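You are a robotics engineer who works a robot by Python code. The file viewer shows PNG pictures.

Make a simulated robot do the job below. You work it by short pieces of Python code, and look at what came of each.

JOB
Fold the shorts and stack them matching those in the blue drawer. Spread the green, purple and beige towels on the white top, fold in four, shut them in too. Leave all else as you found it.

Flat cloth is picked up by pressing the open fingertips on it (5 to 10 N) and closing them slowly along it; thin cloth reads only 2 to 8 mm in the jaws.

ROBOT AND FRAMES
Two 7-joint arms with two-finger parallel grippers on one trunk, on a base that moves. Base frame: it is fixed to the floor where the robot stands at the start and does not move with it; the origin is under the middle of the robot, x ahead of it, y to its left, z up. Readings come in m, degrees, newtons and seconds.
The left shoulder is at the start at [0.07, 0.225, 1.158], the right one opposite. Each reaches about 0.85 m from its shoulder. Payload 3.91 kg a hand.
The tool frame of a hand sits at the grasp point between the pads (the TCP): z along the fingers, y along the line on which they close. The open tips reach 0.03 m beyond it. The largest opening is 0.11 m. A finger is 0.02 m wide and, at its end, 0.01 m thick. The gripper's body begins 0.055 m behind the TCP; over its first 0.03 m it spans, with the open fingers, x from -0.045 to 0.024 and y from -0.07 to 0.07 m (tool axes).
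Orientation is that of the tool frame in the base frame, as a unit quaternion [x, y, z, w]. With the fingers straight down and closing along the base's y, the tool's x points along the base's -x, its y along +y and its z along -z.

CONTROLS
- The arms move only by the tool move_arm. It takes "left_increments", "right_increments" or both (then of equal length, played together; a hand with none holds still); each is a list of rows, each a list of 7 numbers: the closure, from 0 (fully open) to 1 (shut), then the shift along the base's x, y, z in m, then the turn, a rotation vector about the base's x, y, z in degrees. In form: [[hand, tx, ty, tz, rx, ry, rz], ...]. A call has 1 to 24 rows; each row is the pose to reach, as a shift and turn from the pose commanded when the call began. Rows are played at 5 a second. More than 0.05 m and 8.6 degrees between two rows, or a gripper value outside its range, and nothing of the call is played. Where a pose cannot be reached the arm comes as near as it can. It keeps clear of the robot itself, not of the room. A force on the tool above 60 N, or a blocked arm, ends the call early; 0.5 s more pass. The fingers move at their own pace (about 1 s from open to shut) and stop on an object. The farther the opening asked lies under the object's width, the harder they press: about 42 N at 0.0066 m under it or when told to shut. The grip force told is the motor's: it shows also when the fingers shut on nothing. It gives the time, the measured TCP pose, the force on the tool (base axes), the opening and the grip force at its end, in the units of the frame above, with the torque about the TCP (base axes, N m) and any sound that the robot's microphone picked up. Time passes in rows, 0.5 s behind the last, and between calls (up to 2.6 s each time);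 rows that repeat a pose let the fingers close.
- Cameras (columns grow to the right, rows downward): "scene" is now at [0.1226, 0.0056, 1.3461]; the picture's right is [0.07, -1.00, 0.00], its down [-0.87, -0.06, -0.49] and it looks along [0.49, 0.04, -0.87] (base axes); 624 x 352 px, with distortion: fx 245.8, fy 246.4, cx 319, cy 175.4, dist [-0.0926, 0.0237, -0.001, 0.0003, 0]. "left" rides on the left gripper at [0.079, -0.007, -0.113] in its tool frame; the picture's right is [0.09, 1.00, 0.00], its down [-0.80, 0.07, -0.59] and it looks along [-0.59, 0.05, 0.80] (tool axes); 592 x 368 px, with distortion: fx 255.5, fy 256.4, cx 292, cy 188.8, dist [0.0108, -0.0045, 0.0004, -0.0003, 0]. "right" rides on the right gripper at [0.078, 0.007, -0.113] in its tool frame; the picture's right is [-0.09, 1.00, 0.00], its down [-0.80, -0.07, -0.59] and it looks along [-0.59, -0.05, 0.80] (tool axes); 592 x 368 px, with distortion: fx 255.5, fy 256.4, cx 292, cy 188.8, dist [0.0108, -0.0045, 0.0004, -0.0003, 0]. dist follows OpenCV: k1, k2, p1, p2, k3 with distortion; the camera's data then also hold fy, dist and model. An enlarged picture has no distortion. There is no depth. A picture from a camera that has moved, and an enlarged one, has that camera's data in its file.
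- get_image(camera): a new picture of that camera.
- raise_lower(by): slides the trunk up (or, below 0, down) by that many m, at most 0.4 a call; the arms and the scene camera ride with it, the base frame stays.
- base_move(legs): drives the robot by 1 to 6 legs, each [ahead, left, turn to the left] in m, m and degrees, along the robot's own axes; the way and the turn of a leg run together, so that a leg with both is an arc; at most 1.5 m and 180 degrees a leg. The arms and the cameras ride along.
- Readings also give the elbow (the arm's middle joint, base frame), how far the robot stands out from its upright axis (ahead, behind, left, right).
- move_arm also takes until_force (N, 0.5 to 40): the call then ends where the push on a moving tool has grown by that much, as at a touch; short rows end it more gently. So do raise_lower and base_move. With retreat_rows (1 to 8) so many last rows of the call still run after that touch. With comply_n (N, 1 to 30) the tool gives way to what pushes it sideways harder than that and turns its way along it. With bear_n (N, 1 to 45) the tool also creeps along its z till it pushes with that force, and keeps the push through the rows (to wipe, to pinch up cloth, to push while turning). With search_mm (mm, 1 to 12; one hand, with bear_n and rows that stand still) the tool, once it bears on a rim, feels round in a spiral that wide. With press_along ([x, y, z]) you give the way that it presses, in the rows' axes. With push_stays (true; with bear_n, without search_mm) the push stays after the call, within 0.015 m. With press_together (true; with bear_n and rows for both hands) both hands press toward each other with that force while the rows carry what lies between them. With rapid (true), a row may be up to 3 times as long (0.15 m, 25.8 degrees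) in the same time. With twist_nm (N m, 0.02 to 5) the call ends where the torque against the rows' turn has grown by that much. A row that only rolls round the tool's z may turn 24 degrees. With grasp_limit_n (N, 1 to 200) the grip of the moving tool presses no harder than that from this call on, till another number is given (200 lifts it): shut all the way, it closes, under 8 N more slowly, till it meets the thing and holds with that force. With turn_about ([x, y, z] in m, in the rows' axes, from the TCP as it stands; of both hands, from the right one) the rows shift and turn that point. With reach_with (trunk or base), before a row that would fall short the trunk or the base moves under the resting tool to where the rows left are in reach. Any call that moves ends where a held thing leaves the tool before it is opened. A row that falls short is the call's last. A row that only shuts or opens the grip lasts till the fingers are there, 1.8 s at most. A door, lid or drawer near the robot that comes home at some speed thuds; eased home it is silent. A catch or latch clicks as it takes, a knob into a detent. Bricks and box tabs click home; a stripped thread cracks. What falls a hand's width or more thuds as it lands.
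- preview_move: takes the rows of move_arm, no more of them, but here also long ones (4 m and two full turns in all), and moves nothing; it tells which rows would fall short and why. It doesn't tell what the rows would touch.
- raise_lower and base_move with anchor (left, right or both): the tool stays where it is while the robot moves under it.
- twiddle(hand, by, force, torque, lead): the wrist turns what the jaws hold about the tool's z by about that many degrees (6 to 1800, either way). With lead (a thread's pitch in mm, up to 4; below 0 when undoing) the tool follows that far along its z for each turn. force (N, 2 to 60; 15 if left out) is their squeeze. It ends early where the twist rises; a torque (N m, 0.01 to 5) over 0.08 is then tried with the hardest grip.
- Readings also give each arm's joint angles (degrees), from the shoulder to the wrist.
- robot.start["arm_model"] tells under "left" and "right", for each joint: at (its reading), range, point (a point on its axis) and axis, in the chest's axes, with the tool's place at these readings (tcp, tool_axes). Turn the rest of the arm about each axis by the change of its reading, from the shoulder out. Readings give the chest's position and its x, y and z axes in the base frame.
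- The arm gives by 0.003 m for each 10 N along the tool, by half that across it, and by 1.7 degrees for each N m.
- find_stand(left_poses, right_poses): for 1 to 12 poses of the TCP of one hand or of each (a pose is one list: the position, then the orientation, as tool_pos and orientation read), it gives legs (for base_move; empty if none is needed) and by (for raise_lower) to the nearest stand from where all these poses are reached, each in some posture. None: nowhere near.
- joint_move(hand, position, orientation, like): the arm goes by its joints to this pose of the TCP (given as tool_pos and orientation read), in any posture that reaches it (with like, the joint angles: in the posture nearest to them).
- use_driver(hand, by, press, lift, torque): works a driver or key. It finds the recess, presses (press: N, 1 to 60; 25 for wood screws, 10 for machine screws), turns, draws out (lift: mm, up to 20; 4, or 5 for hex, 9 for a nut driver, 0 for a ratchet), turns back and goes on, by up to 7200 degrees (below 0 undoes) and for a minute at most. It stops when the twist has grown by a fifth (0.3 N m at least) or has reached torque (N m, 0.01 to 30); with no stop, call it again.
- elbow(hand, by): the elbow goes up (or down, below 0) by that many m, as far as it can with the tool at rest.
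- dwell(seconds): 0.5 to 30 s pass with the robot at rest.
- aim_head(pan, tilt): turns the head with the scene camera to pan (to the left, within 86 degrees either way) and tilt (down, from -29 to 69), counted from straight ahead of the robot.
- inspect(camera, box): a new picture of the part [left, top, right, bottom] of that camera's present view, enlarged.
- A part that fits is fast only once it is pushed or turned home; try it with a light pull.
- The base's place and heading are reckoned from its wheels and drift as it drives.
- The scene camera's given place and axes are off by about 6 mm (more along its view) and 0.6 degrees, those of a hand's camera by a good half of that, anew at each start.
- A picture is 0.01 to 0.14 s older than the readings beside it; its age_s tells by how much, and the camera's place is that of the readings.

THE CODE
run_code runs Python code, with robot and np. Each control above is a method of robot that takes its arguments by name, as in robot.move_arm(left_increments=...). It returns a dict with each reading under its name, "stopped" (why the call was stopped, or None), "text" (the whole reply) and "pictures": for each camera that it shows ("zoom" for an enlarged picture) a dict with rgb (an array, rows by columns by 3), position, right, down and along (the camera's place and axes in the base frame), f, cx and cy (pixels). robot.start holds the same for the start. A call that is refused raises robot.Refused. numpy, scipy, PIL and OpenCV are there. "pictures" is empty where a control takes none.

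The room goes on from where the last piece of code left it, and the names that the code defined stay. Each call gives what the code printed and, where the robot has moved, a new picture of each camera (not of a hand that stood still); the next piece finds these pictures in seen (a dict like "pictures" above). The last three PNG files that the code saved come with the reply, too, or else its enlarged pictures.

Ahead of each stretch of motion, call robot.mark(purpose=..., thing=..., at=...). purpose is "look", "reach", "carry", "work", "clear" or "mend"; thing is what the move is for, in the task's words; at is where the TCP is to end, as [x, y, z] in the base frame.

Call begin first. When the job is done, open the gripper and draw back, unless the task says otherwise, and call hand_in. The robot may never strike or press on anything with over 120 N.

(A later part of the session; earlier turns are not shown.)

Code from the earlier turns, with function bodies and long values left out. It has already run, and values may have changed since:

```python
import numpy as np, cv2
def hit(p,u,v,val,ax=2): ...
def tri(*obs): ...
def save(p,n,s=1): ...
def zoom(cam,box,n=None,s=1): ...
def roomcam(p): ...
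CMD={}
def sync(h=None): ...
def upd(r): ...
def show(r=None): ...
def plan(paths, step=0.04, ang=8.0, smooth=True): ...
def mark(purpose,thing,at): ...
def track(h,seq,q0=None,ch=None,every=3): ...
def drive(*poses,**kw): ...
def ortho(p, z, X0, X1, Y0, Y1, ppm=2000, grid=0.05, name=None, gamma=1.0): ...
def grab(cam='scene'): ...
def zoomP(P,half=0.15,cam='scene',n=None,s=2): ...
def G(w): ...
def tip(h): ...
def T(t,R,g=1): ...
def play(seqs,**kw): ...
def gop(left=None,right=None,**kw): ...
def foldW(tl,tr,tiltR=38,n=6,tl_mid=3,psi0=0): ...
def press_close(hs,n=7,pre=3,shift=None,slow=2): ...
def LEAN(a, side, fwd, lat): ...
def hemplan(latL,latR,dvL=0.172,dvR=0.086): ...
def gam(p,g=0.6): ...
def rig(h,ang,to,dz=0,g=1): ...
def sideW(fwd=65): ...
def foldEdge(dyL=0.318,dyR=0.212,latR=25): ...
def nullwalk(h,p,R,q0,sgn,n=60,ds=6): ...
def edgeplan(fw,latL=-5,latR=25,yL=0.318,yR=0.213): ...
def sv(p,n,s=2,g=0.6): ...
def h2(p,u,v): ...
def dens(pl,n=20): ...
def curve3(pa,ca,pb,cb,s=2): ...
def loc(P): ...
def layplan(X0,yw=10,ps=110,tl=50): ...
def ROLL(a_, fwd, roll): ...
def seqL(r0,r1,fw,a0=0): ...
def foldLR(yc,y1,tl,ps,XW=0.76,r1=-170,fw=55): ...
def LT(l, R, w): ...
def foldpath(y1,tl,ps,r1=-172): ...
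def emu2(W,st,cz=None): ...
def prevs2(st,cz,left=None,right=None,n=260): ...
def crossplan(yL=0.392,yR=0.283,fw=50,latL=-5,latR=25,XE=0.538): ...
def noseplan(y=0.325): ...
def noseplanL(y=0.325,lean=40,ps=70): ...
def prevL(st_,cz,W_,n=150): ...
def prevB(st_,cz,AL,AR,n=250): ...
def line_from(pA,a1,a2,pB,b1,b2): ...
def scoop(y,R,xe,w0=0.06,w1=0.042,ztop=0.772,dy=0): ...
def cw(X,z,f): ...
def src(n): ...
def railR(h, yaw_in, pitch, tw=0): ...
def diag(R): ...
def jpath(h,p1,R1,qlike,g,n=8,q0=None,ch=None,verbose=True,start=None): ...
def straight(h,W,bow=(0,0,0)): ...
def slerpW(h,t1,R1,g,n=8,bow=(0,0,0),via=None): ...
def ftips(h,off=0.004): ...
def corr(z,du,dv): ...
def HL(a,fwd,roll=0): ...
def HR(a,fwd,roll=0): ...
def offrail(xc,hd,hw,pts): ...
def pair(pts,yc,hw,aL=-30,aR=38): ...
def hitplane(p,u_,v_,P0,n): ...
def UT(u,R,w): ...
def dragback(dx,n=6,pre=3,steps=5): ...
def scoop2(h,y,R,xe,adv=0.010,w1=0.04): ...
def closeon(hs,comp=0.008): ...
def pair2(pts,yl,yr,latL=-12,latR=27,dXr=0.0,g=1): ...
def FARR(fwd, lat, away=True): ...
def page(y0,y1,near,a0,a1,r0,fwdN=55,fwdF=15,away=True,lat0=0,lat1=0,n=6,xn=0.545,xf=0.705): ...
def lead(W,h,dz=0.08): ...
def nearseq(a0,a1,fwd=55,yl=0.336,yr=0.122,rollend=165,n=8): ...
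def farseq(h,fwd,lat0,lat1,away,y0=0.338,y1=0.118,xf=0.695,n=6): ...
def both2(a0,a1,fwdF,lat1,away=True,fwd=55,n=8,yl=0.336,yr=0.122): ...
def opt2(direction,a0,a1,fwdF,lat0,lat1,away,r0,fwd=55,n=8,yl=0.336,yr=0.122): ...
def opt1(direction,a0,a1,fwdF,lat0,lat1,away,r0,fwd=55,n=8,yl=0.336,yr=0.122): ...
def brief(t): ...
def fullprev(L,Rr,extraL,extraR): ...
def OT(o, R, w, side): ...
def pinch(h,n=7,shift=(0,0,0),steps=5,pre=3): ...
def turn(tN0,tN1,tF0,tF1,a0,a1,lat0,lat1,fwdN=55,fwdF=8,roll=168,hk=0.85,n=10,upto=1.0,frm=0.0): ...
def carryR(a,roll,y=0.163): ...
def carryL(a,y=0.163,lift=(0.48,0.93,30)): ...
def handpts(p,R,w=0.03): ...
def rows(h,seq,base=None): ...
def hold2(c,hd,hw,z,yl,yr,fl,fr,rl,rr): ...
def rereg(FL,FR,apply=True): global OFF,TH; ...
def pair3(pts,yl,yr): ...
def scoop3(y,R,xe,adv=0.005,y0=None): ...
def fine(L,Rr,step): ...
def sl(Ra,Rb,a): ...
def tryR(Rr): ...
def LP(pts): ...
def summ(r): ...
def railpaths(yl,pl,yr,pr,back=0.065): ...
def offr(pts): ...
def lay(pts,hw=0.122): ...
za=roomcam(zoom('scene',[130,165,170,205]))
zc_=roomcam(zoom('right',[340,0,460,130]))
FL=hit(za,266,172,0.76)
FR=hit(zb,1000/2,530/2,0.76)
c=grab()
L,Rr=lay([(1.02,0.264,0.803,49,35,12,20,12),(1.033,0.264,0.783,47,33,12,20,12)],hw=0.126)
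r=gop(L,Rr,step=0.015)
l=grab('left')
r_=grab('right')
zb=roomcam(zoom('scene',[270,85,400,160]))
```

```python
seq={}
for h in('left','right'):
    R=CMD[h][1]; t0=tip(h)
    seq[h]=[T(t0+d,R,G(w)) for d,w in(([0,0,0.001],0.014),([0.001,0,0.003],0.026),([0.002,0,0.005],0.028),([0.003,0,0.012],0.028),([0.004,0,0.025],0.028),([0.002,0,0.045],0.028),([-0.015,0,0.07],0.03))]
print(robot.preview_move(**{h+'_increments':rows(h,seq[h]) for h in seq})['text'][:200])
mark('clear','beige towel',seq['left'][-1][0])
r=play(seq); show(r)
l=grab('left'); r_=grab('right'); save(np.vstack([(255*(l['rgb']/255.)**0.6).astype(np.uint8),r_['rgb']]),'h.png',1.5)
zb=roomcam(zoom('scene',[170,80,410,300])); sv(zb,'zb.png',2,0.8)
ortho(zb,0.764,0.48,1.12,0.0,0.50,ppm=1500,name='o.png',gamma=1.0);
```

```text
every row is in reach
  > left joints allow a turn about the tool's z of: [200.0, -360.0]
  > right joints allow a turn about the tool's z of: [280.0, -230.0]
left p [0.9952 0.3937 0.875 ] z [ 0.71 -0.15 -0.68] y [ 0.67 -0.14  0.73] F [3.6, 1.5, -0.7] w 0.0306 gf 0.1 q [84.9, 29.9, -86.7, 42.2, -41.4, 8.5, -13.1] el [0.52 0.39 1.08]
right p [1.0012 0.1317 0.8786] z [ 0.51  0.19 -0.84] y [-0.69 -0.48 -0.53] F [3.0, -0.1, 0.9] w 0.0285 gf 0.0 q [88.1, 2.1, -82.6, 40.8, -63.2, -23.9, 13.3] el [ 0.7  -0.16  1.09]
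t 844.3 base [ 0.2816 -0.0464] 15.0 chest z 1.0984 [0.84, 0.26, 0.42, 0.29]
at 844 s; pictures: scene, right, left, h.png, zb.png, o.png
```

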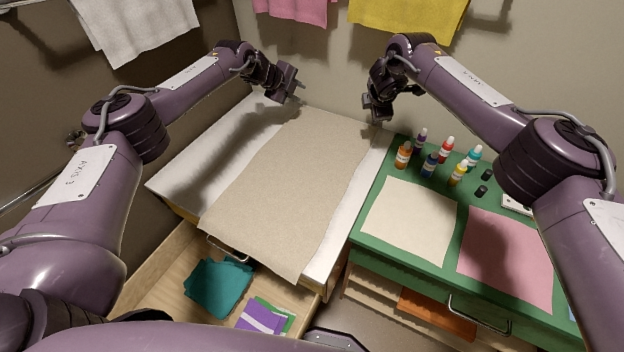

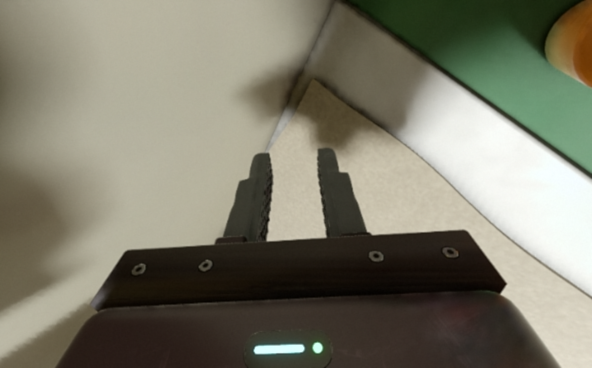

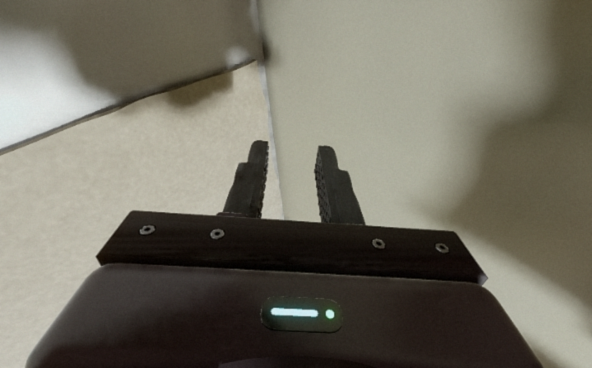

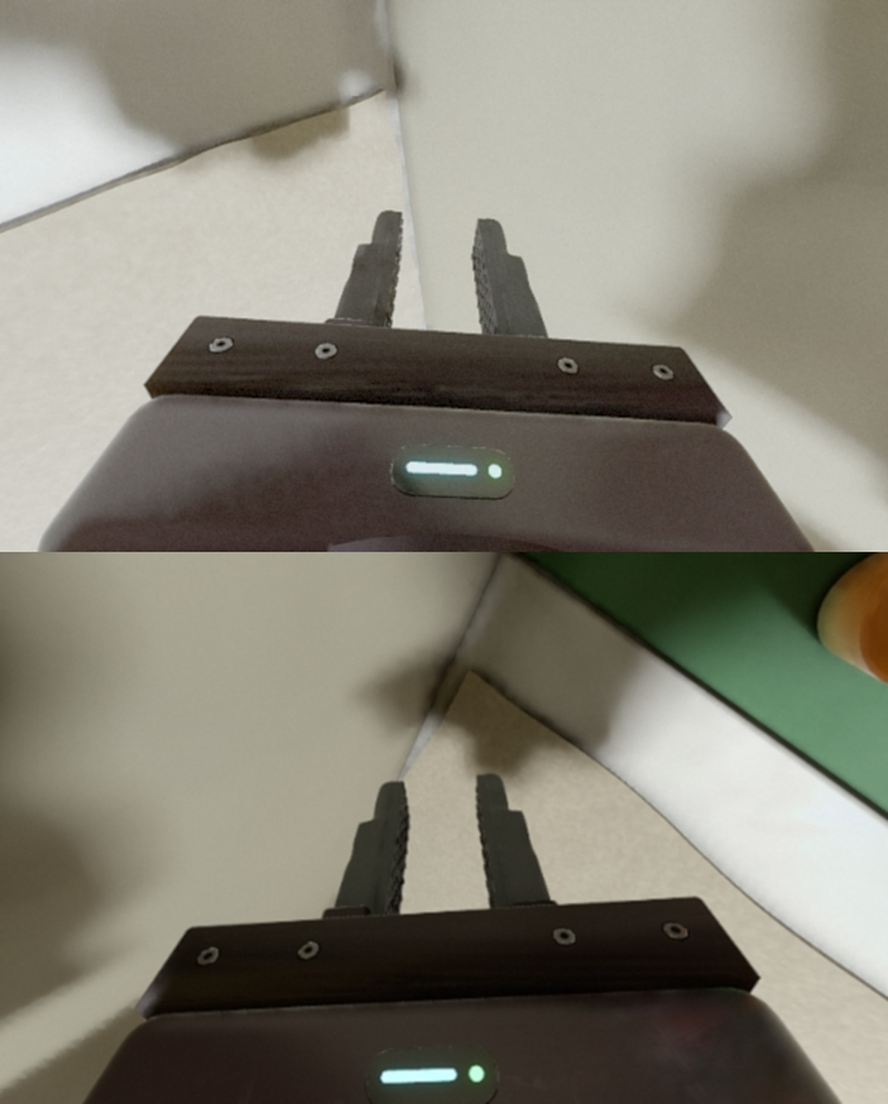

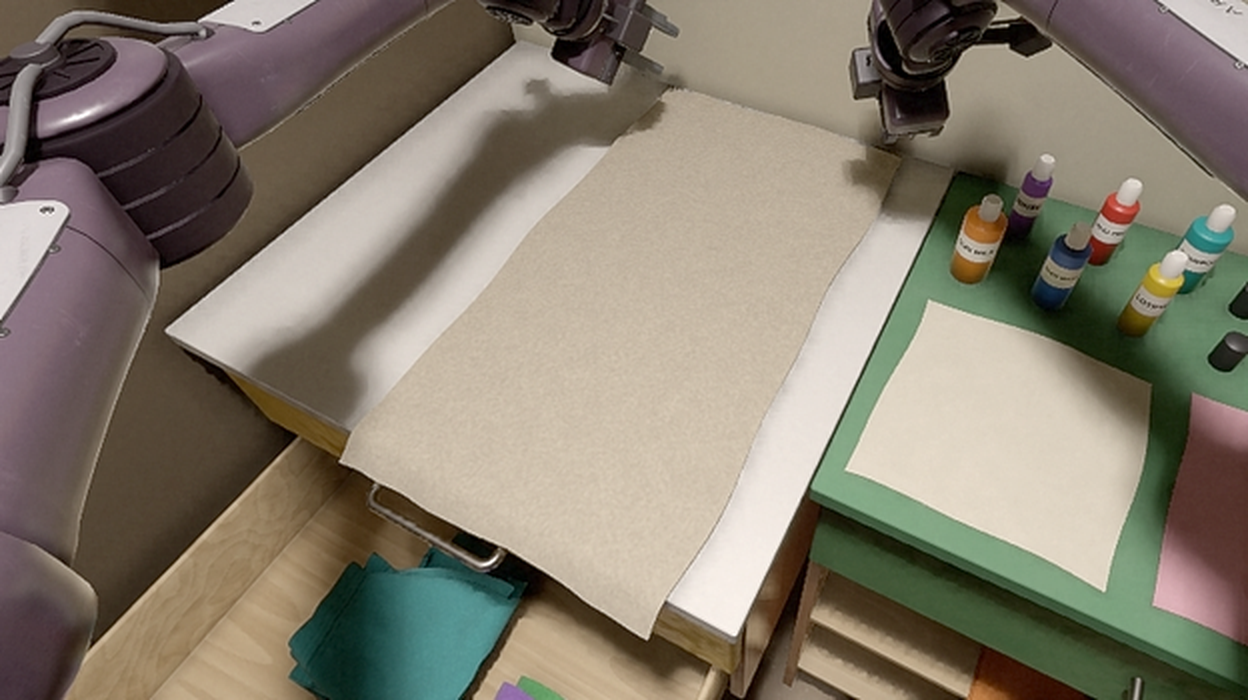

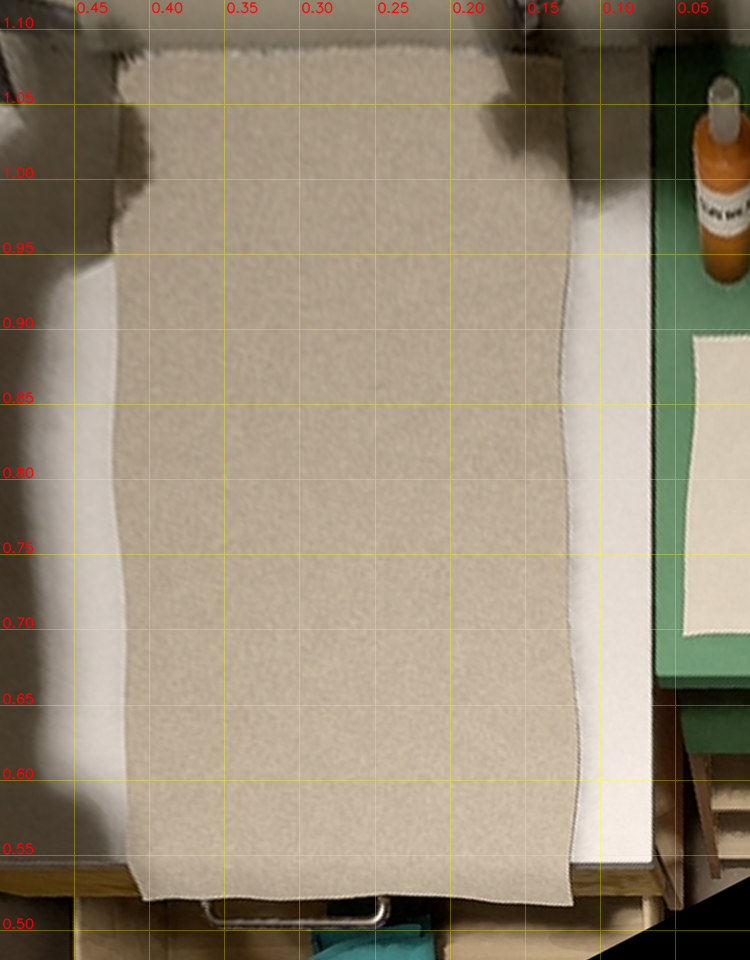

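```python
def fold1(latL,latR,yl=0.367,yr=0.10,f0=14,f1=22):
    L=[];Rr=[]
    pts=[(0.49,0.743,48,0.035),(0.545,0.785,48,0.035),(0.475,0.88,32,0.005),(0.41,1.025,f0,0),(0.477,1.038,f0,0),(0.563,1.022,f0+2,0),(0.649,0.969,f0+5,0),(0.717,0.887,f1,0),(0.775,0.777,f1,0),(0.79,0.777,f1,0)]
    for X,z,fwd,dy in pts:
        L.append(T([X,yl+dy,z],LEAN(0,1,fwd,latL),1)); Rr.append(T([X,yr+dy,z],LEAN(0,-1,fwd,latR),1))
    return L,Rr
def fold2(Yl=0.382,Yr=0.085,Xf=0.778,a0=40,fF=14):
    tN0=[0.539,Yl-0.012,0.784]; tF0=[Xf,Yl-0.027,0.766]
    F,N=turn(tN0,[0.54,Yr+0.016,0.783],tF0,[Xf-0.004,Yr+0.04,0.78],a0,-3,-7,26,fwdF=fF,roll=166,n=12)
    return [T(np.array(tF0)+[0,0.012,0.05],FARR(fF,-7),1),T(np.array(tF0)+[0,0.012,0],FARR(fF,-7),1)]+F,[LT([0.502,Yl-0.04,0.742],ROLL(a0,55,180),0.06),T(tN0,ROLL(a0,55,180),1)]+N
import itertools
for st in((0.12,-0.03,10),(0.15,-0.03,10),(0.15,-0.03,15),(0.18,-0.03,15),(0.15,-0.03,5)):
    for cz in(1.25,1.32):
        print(st,cz,[brief(prevs2(st,cz,*fold1(-8,lr),2000)) for lr in(30,42)])
print()
for st in((0.15,-0.03,10),(0.15,-0.03,15),(0.18,-0.03,15),(0.21,-0.035,15),(0.18,-0.03,20),(0.21,-0.035,20)):
    print(st,[brief(prevs2(st,cz,*fold2(),2000)) for cz in(1.16,1.22)])
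```

```text
(0.12, -0.03, 10) 1.25 ['l8,9,10:t its end', 'l8,9,10:t its end']
(0.12, -0.03, 10) 1.32 ['l9,10:stretched', 'l9,10:stretched']
(0.15, -0.03, 10) 1.25 ["l9,10:t its end r4,5,6,7,8,9,10:ot's body", 'l9,10:t its end r4:t its end']
(0.15, -0.03, 10) 1.32 ["r4,5,6,7,8,9,10:ot's body", 'OK']
(0.15, -0.03, 15) 1.25 ["l8,9,10:t its end r4,5,6,7,8,9,10:ot's body", 'l8,9,10:t its end r4,5:t its end']
(0.15, -0.03, 15) 1.32 ["l10:t its end r4,5,6,7,8,9:ot's body", 'l10:t its end']
(0.18, -0.03, 15) 1.25 ["l9,10:t its end r4,5,6,7,8,9,10:ot's body", "l9,10:t its end r4,5:ot's body"]
(0.18, -0.03, 15) 1.32 ["r4,5,6,7,8,9,10:ot's body", "r4,5:ot's body"]
(0.15, -0.03, 5) 1.25 ["r4,5,6,7,8,9,10:ot's body", 'OK']
(0.15, -0.03, 5) 1.32 ['OK', 'OK']

(0.15, -0.03, 10) ["r2,3,4:ot's body", "r1,2,3,4,5:ot's body"]
(0.15, -0.03, 15) ["l14:ot's body", "l13:ot's body"]
(0.18, -0.03, 15) ['r14:t its end', "l14:ot's body r1,2,3:ot's body"]
(0.21, -0.035, 15) ["r2,3,4,11,12,13,14:ot's body", "r1,2,3,4,5:ot's body"]
(0.18, -0.03, 20) ["l13:ot's body r11,12,13,14:t its end", 'r10:other arm']
(0.21, -0.035, 20) ["l14:ot's body r10,11,12,13,14:t its end", "l14:ot's body r14:t its end"]
at 844 s; pictures: scene
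```

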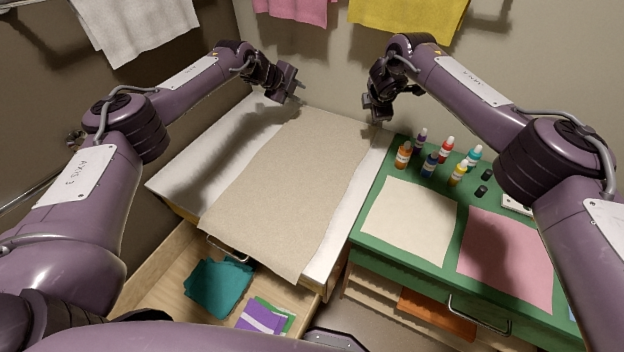

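```python
def fold2(Yl=0.382,Yr=0.085,Xf=0.778,a0=40,a1=-3,fF=14,lat1=26,fN=55,roll=166,n=12):
    tN0=[0.539,Yl-0.012,0.784]; tF0=[Xf,Yl-0.027,0.766]
    F,N=turn(tN0,[0.54,Yr+0.016,0.783],tF0,[Xf-0.004,Yr+0.04,0.78],a0,a1,-7,lat1,fwdN=fN,fwdF=fF,roll=roll,n=n)
    return [T(np.array(tF0)+[0,0.012,0.05],FARR(fF,-7),1),T(np.array(tF0)+[0,0.012,0],FARR(fF,-7),1)]+F,[LT([0.502,Yl-0.04,0.742],ROLL(a0,fN,180),0.06),T(tN0,ROLL(a0,fN,180),1)]+N
for st in((0.15,-0.03,8),(0.15,-0.03,11),(0.15,-0.03,14),(0.15,0.0,10),(0.13,0.0,10)):
    for kw in(dict(a0=50,lat1=18),dict(a0=55,lat1=22,fF=18),dict(a0=48,lat1=22,fF=18,Yl=0.40,Yr=0.103)):
        print(st,kw,[brief(prevs2(st,cz,*fold2(**kw),2000)) for cz in(1.12,1.16)])
```

```text
(0.15, -0.03, 8) {'a0': 50, 'lat1': 18} ['OK', 'OK']
(0.15, -0.03, 8) {'a0': 55, 'lat1': 22, 'fF': 18} ['OK', 'OK']
(0.15, -0.03, 8) {'a0': 48, 'lat1': 22, 'fF': 18, 'Yl': 0.4, 'Yr': 0.103} ["r2,3,4,5:ot's body", "r1,2,3,4,5:ot's body"]
(0.15, -0.03, 11) {'a0': 50, 'lat1': 18} ['OK', 'OK']
(0.15, -0.03, 11) {'a0': 55, 'lat1': 22, 'fF': 18} ['OK', 'OK']
(0.15, -0.03, 11) {'a0': 48, 'lat1': 22, 'fF': 18, 'Yl': 0.4, 'Yr': 0.103} ['OK', 'OK']
(0.15, -0.03, 14) {'a0': 50, 'lat1': 18} ['OK', 'OK']
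(0.15, -0.03, 14) {'a0': 55, 'lat1': 22, 'fF': 18} ['OK', 'OK']
(0.15, -0.03, 14) {'a0': 48, 'lat1': 22, 'fF': 18, 'Yl': 0.4, 'Yr': 0.103} ['OK', 'OK']
(0.15, 0.0, 10) {'a0': 50, 'lat1': 18} ['OK', 'OK']
(0.15, 0.0, 10) {'a0': 55, 'lat1': 22, 'fF': 18} ['OK', 'OK']
(0.15, 0.0, 10) {'a0': 48, 'lat1': 22, 'fF': 18, 'Yl': 0.4, 'Yr': 0.103} ['OK', 'OK']
(0.13, 0.0, 10) {'a0': 50, 'lat1': 18} ['OK', 'OK']
(0.13, 0.0, 10) {'a0': 55, 'lat1': 22, 'fF': 18} ['OK', 'OK']
(0.13, 0.0, 10) {'a0': 48, 'lat1': 22, 'fF': 18, 'Yl': 0.4, 'Yr': 0.103} ['OK', 'OK']
at 844 s; pictures: scene
```

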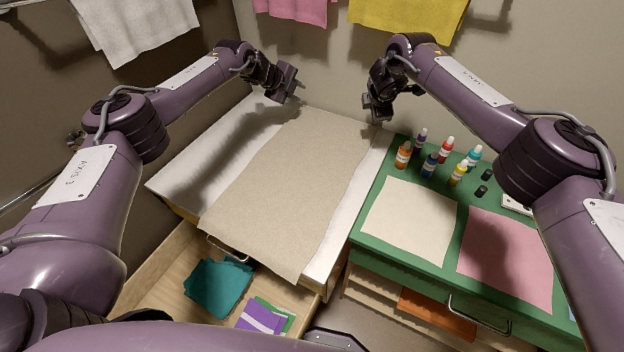

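```python
def P2(pts,yl,yr,latL=-8,latR=40,g=1):
    L=[];Rr=[]
    for X,z,fwd,dy in pts:
        L.append(T([X,yl+dy,z],LEAN(0,1,fwd,latL),g)); Rr.append(T([X,yr+dy,z],LEAN(0,-1,fwd,latR),g))
    return L,Rr
st=(0.145,-0.015,10)
for lr in(35,42):
    A=P2([(0.70,0.86,45,0),(0.55,0.84,45,0),(0.49,0.76,46,0),(0.50,0.735,46,0),(0.54,0.78,46,0),(0.45,0.81,25,-0.02)],0.40,0.135,latR=lr)
    B=P2([(0.45,1.03,25,-0.02),(0.41,1.02,14,-0.02),(0.477,1.038,14,-0.02),(0.563,1.022,16,-0.02),(0.649,0.969,19,-0.02),(0.717,0.887,22,-0.02),(0.775,0.777,22,-0.02),(0.79,0.777,22,-0.02)],0.40,0.135,latR=lr)
    print(lr,brief(prevs2(st,1.10,*A,2000)),[brief(prevs2(st,cz,*B,2000)) for cz in(1.30,1.32)])
```

```text
35 OK ['OK', 'OK']
42 OK ['OK', 'OK']
at 844 s; pictures: scene
```

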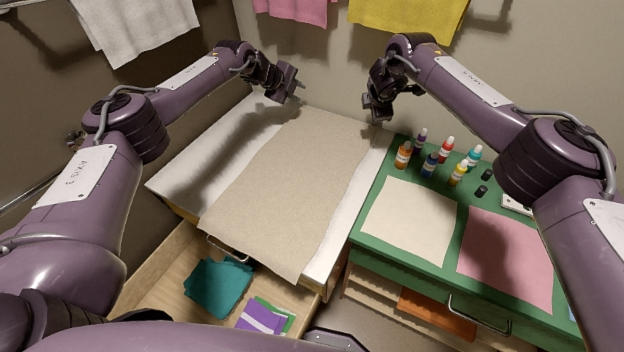

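```python
mark('reach','beige towel',[0.52,0.40,0.80])
r=drive((0.145,-0.015,10.1)); show(r)
c=grab(); sv(c,'sc.png',2,0.8)
z=zoomP([0.56,0.35,0.76],(0.08,0.32)); sv(z,'z.png',2,0.8)
```

```text
left p [0.8948 0.3576 0.8746] z [ 0.7  -0.22 -0.68] y [ 0.65 -0.2   0.73] F [3.4, -0.2, 0.5] w 0.0306 gf 0.1 q [84.9, 29.8, -86.8, 42.0, -41.4, 8.6, -13.1] el [0.42 0.39 1.08]
right p [0.877  0.0964 0.8781] z [ 0.53  0.14 -0.84] y [-0.74 -0.42 -0.54] F [2.0, 0.0, 4.0] w 0.0285 gf 0.1 q [88.1, 2.0, -82.6, 40.6, -63.2, -23.9, 13.2] el [ 0.55 -0.17  1.09]
t 846.2 base [ 0.1408 -0.0181] 10.2 chest z 1.0984 [0.84, 0.26, 0.42, 0.29]
at 846 s; pictures: scene, right, left, sc.png, z.png
```

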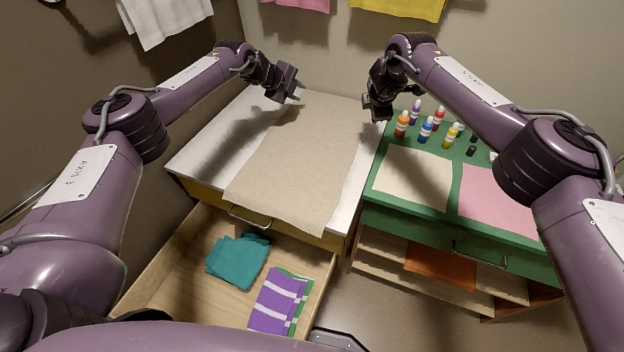

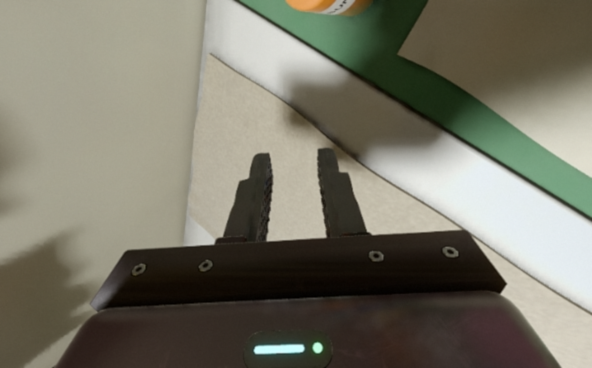

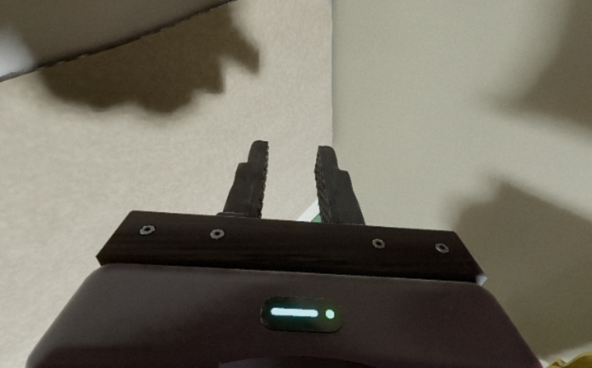

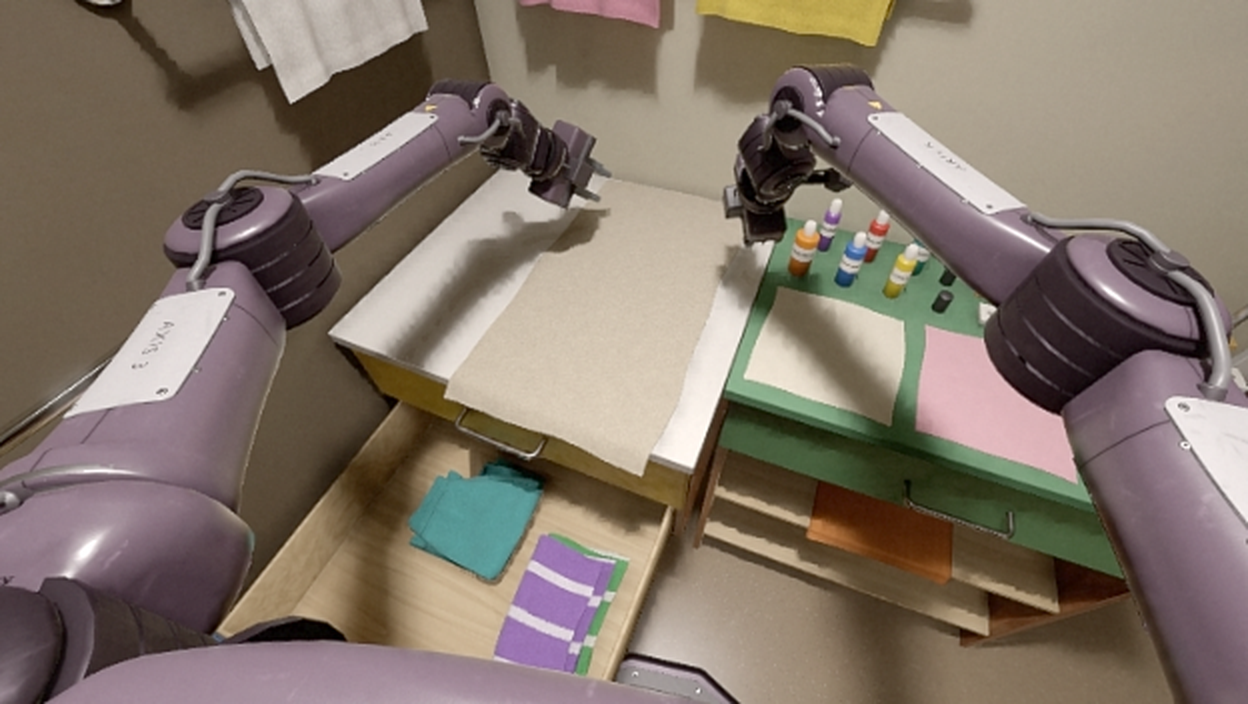

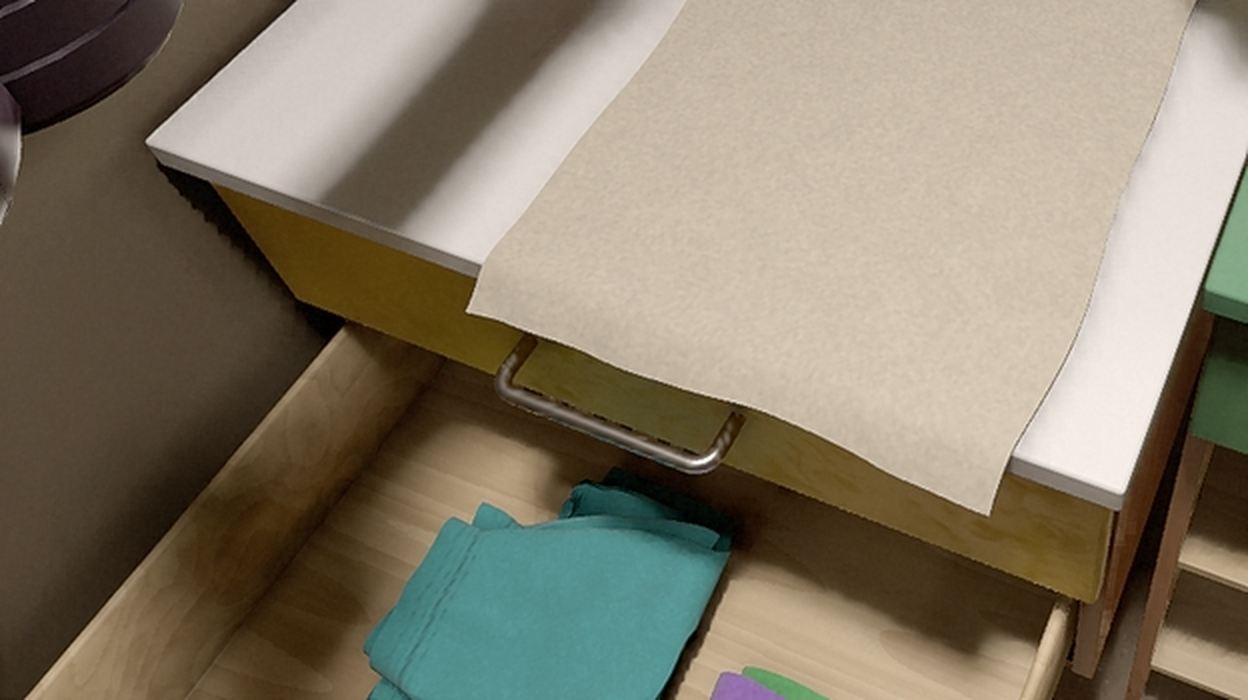

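```python
FL=hit(z,146/2,143/2,0.76); FR=hit(z,1119/2,494/2,0.76); print(FL.round(4),FR.round(4)); rereg(FL,FR,False)
print(hit(zb,165/2,330/2,0.76).round(4),hit(zb,738/2,638/2,0.76).round(4))
for n,a_,b_ in(('L',(340,461),(466,311)),('R',(648,640),(989,515))):
    X_,e=tri(h2(zb,*a_),h2(z,*b_)); print(n,X_.round(4),np.round(e,4))
print('edge L',hit(z,484/2,262/2,0.764).round(4),'edge R',hit(z,1013/2,452/2,0.764).round(4))
```

```text
[0.5451 0.6429 0.76  ] [0.546 0.065 0.76 ]
rot 0.31 shift [-0.0027  0.0018  0.    ]
[0.546  0.6458 0.76  ] [0.5464 0.0635 0.76  ]
L [0.5235 0.414  0.7477] [0.0006 0.0006]
R [0.5192 0.1192 0.7488] [0.0008 0.0008]
edge L [0.545 0.412 0.764] edge R [0.5458 0.1171 0.764 ]
at 846 s; pictures: none, as the robot has not moved
```

```python
RLs=LEAN(0,1,46,-8); RRs=LEAN(0,-1,46,37); yl=0.397; yr=0.140
L=[T([0.70,0.385,0.86],LEAN(0,1,46,-9),G(0.045)),T([0.56,0.395,0.835],RLs,G(0.06)),LT([0.497,yl,0.775],RLs,0.066),LT([0.493,yl,0.736],RLs,0.066)]
Rr=[T([0.70,0.12,0.86],LEAN(0,-1,42,28),G(0.045)),T([0.56,0.13,0.835],RRs,G(0.06)),LT([0.495,yr-0.006,0.775],RRs,0.066),LT([0.490,yr-0.008,0.736],RRs,0.066)]
print(fine(L,Rr,0.04))
P=handpts(*L[-1][:2],0.066); print(P[np.argsort(P[:,2])[:5]].round(3))
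r=gop(L,Rr,step=0.04); show(r)
zl=roomcam(zoom('left',[150,20,440,230])); sv(zl,'zl.png',1.5,0.7)
zr=roomcam(zoom('right',[150,20,440,230])); sv(zr,'zr.png',1.5,0.7)
```

```text
(12, 'every row is in reach')
[[0.487 0.407 0.728]
 [0.485 0.387 0.73 ]
 [0.409 0.433 0.766]
 [0.402 0.364 0.772]
 [0.388 0.437 0.786]]
  > left joints allow a turn about the tool's z of: [170.0, -180.0]
  > right joints allow a turn about the tool's z of: [250.0, -160.0]
left p [0.4949 0.4014 0.7808] z [ 0.71 -0.14 -0.69] y [0.7  0.   0.72] F [3.7, 0.0, -0.8] w 0.0656 gf 0.1 q [61.1, 104.6, -98.4, 127.2, -8.7, -7.8, -5.7] el [0.07 0.5  1.12]
right p [0.4959 0.1142 0.7763] z [ 0.57  0.6  -0.55] y [-0.69 -0.   -0.72] F [1.0, -1.6, 3.1] w 0.0656 gf 0.0 q [80.0, 23.5, -129.8, 126.0, 21.4, -64.6, 25.0] el [ 0.54 -0.28  1.04]
t 849.8 base [ 0.1408 -0.0181] 10.2 chest z 1.0978 [0.47, 0.26, 0.59, 0.4]
at 850 s; pictures: scene, right, left, zl.png, zr.png
```

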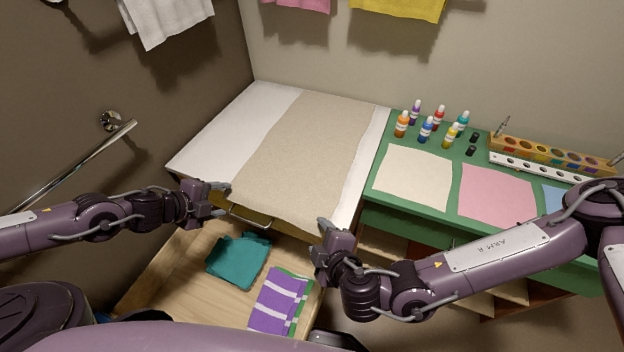

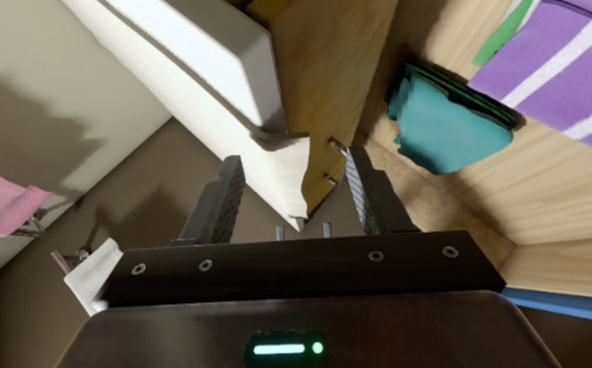

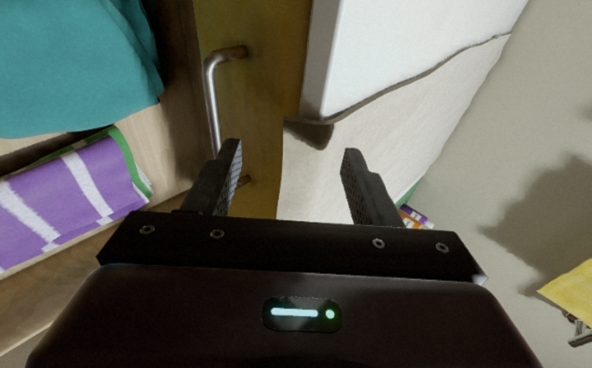

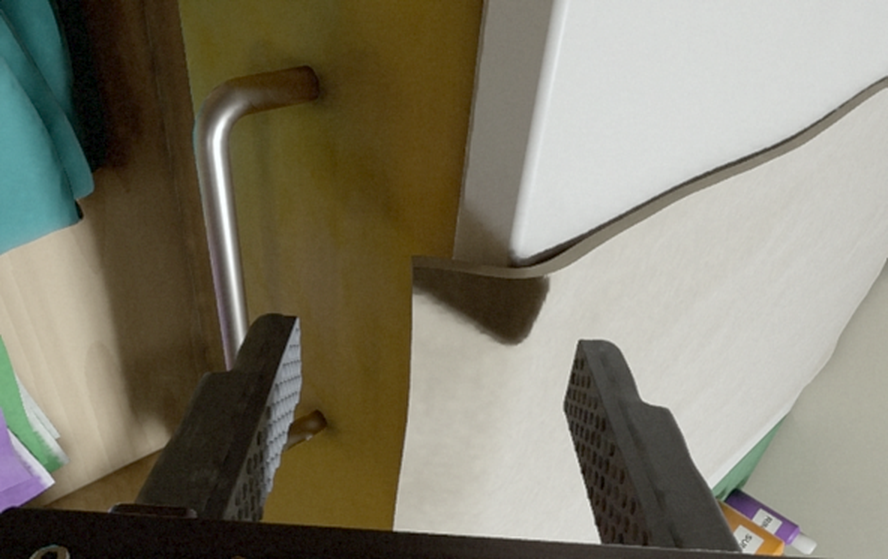

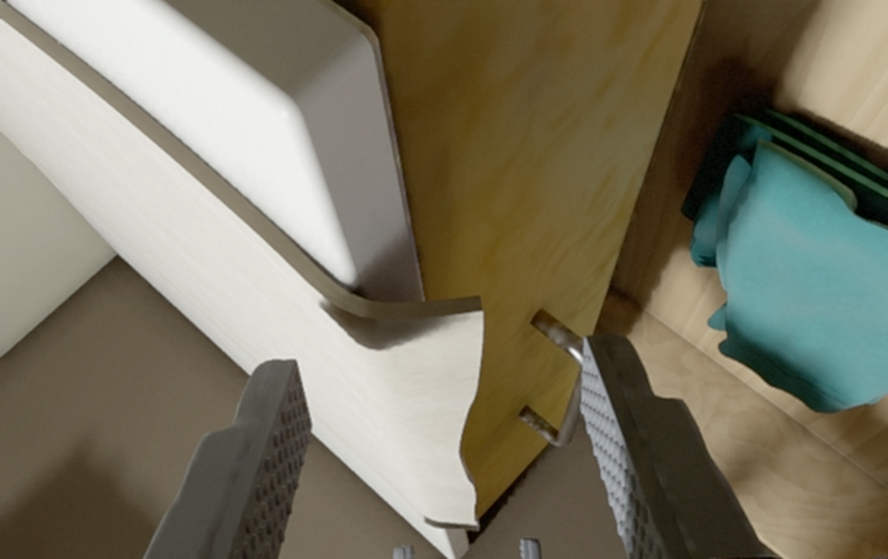

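```python
s=1.5
print('edge L',hit(zl,513/s,250/s,0.759).round(4),hit(zl,553/s,10/s,0.759).round(4),'edge R',hit(zr,298/s,100/s,0.759).round(4),hit(zr,355/s,280/s,0.759).round(4))
c=grab(); z=zoomP([0.54,0.27,0.76],(0.06,0.22)); sv(z,'z.png',2,0.8)
print('L',hit(zl,414/s,262/s,0.747).round(4),'R',hit(zr,482/s,304/s,0.748).round(4))
print('side L',hit(zl,570/s,255/s,0.762).round(4),'side R',hit(zr,300/s,258/s,0.762).round(4))
```

```text
edge L [0.5416 0.4166 0.759 ] [0.5401 0.4659 0.759 ] edge R [0.5379 0.0705 0.759 ] [0.5398 0.128  0.759 ]
L [0.5207 0.4149 0.747 ] R [0.5087 0.1176 0.748 ]
side L [0.563  0.4097 0.762 ] side R [0.5584 0.1341 0.762 ]
at 850 s; pictures: z.png
```

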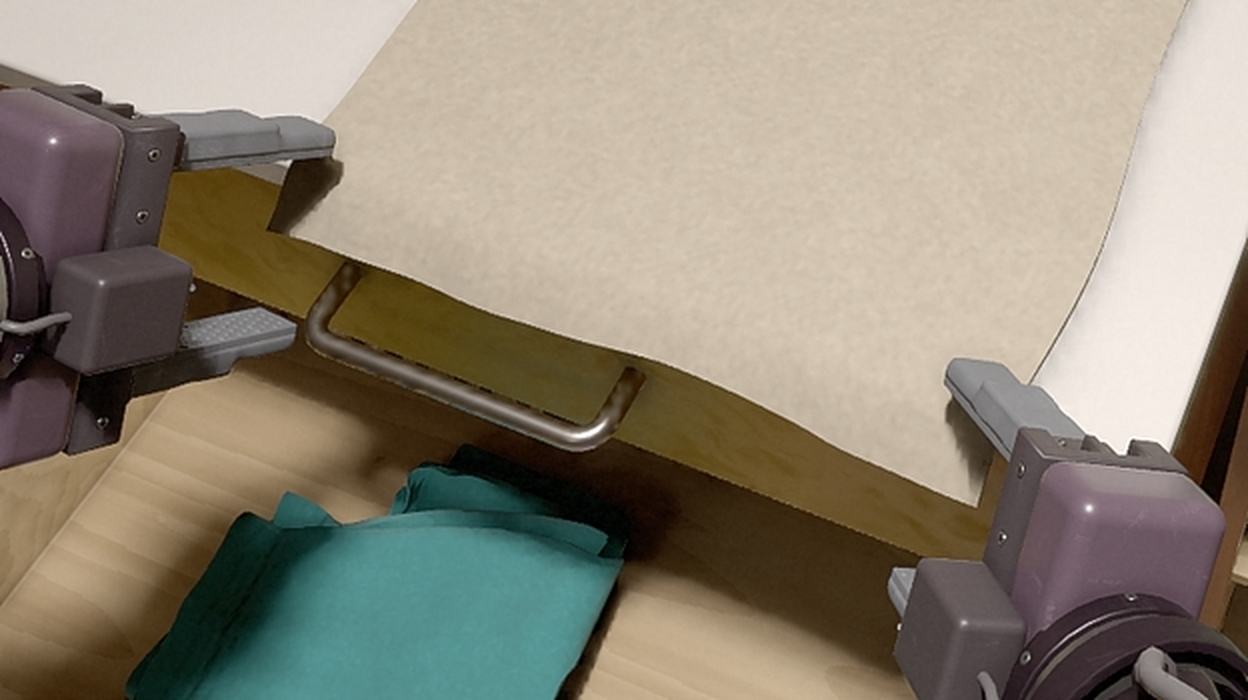

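```python
def sc4(y,R,xe,dy=0): return [LT([xe-0.02,y+dy,0.732],R,0.066),LT([xe-0.003,y,0.735],R,0.062),LT([xe,y,0.750],R,0.052),LT([xe+0.001,y,0.770],R,0.04),LT([xe+0.004,y,0.773],R,0.036)]
L=sc4(0.397,RLs,0.533); Rr=sc4(0.139,RRs,0.529,-0.004)
r=gop(L,Rr,step=0.014)
l0=grab('left'); r0=grab('right')
mark('work','beige towel',CMD['left'][0])
r=closeon(['left','right'],0.008); show(r); print(tip('left'),tip('right'))
zl=roomcam(zoom('left',[220,90,370,215])); sv(zl,'zl.png',1.2,0.7)
zr=roomcam(zoom('right',[220,90,370,215])); sv(zr,'zr.png',1.2,0.7)
z=zoomP([0.54,0.27,0.76],(0.06,0.22)); sv(z,'z.png',2,0.8)
```

```text
> left joints allow a turn about the tool's z of: [170.0, -170.0]
  > right joints allow a turn about the tool's z of: [260.0, -150.0]
left p [0.5236 0.4018 0.8018] z [ 0.71 -0.14 -0.69] y [0.7  0.   0.72] F [4.2, 0.2, -0.8] w 0.0036 gf 7.0 q [63.2, 101.6, -92.9, 125.7, -15.6, -8.3, -1.1] el [0.09 0.5  1.12]
right p [0.5228 0.1203 0.7967] z [ 0.58  0.6  -0.55] y [-0.7   0.   -0.72] F [2.5, -0.5, 3.7] w 0.0033 gf 9.0 q [76.8, 29.5, -118.2, 125.6, 5.9, -61.2, 29.5] el [ 0.53 -0.31  1.03]
t 853.2 base [ 0.1408 -0.018 ] 10.2 chest z 1.0984 [0.48, 0.26, 0.59, 0.43]
[0.5439 0.397  0.7802] [0.5399 0.139  0.7802]
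at 853 s; pictures: scene, right, left, zl.png, zr.png, z.png
```

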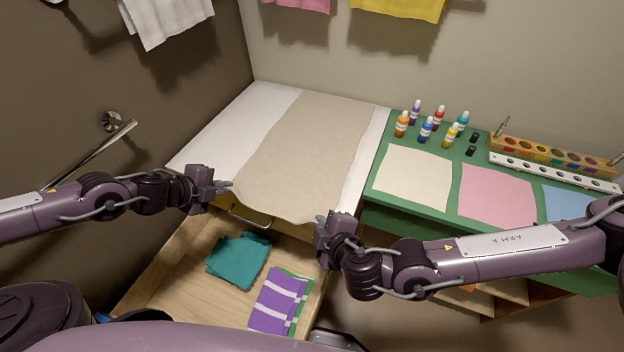

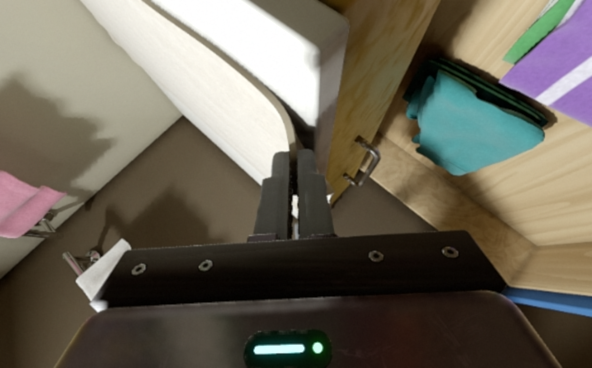

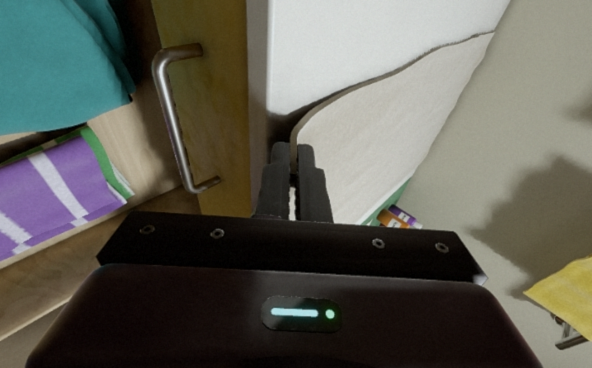

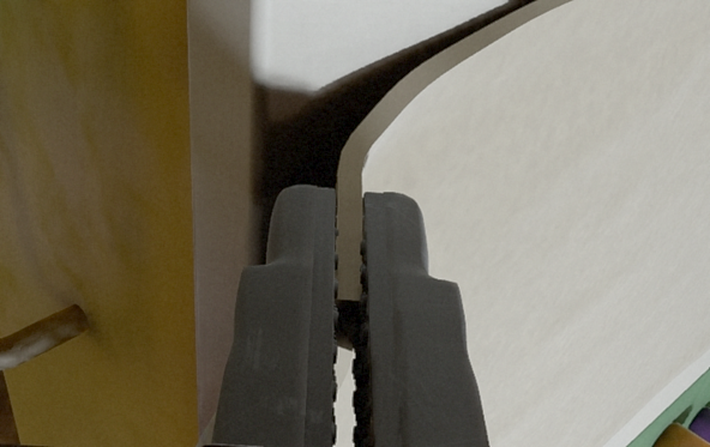

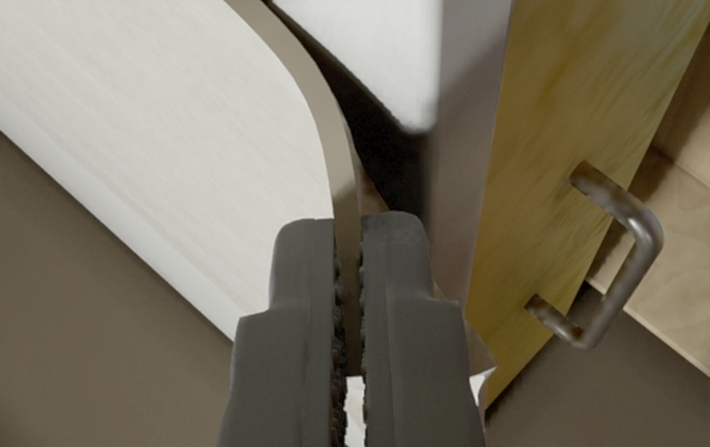

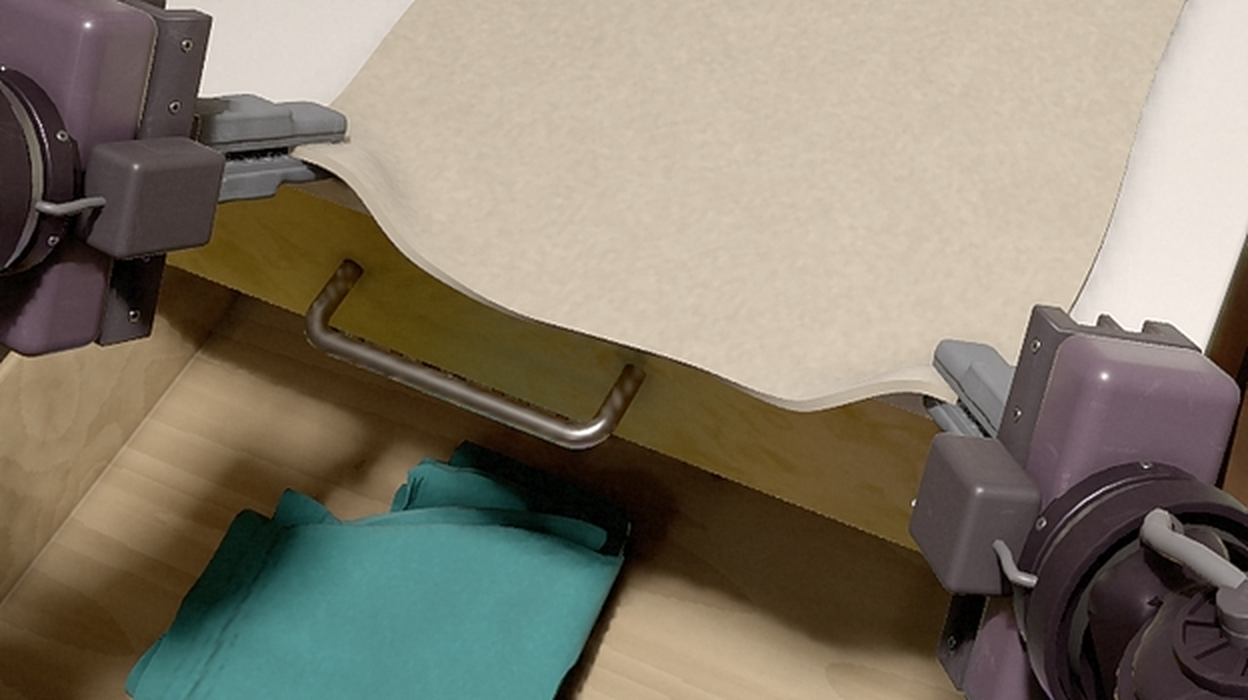

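```python
yl=0.397; yr=0.139
L,Rr=P2([(0.515,0.79,42,-0.012),(0.47,0.80,32,-0.022),(0.425,0.81,20,-0.024)],yl,yr,latR=38)
Rr=[(p_-np.array([0.003,0,0]),R_,g_) for p_,R_,g_ in Rr]
print(fine(L,Rr,0.025)); s_=plan({'left':L,'right':Rr},0.025); track('left',s_['left'],every=2)
mark('work','beige towel',[0.765,0.377,0.805])
r=gop(L,Rr,step=0.025)
r=upd(robot.raise_lower(by=0.21)); sync(); show(r); print(tip('left'),tip('right'))
z=zoomP([0.72,0.26,0.76],(0.22,0.24)); sv(z,'z.png',2,0.8)
ortho(z,0.764,0.50,0.92,0.02,0.48,ppm=2000,name='o.png',gamma=1.0);
```

```text
(5, 'every row is in reach')
0 [0.5  0.39 0.81] [ 64. 105. -91. 130. -20.  -9.   1.] err 0.1 0.1 el [0.07 0.5  1.12]
2 [0.46 0.38 0.82] [ 65. 109. -84. 136. -37.  -7.   9.] err 0.2 0.1 el [0.05 0.49 1.13]
4 [0.41 0.38 0.84] [ 67. 109. -75. 138. -58.   1.  19.] err 0.2 0.1 el [0.05 0.49 1.13]
left p [0.4159 0.378  1.0478] z [ 0.34 -0.14 -0.93] y [ 0.94 -0.    0.34] F [2.5, -1.0, 0.7] w 0.0035 gf 6.9 q [69.1, 109.3, -76.3, 138.6, -59.4, 0.5, 18.8] el [0.05 0.49 1.34]
right p [0.4151 0.0962 1.0419] z [ 0.27  0.61 -0.74] y [-0.94  0.   -0.34] F [0.2, 0.6, 3.7] w 0.0032 gf 8.6 q [49.4, 28.0, -73.8, 138.7, -72.3, -55.1, 85.2] el [ 0.48 -0.31  1.13]
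t 858.0 base [ 0.1408 -0.018 ] 10.2 chest z 1.3079 [0.38, 0.26, 0.58, 0.42]
[0.4261 0.3739 1.0199] [0.4231 0.1146 1.0197]
at 858 s; pictures: scene, right, left, z.png, o.png
```

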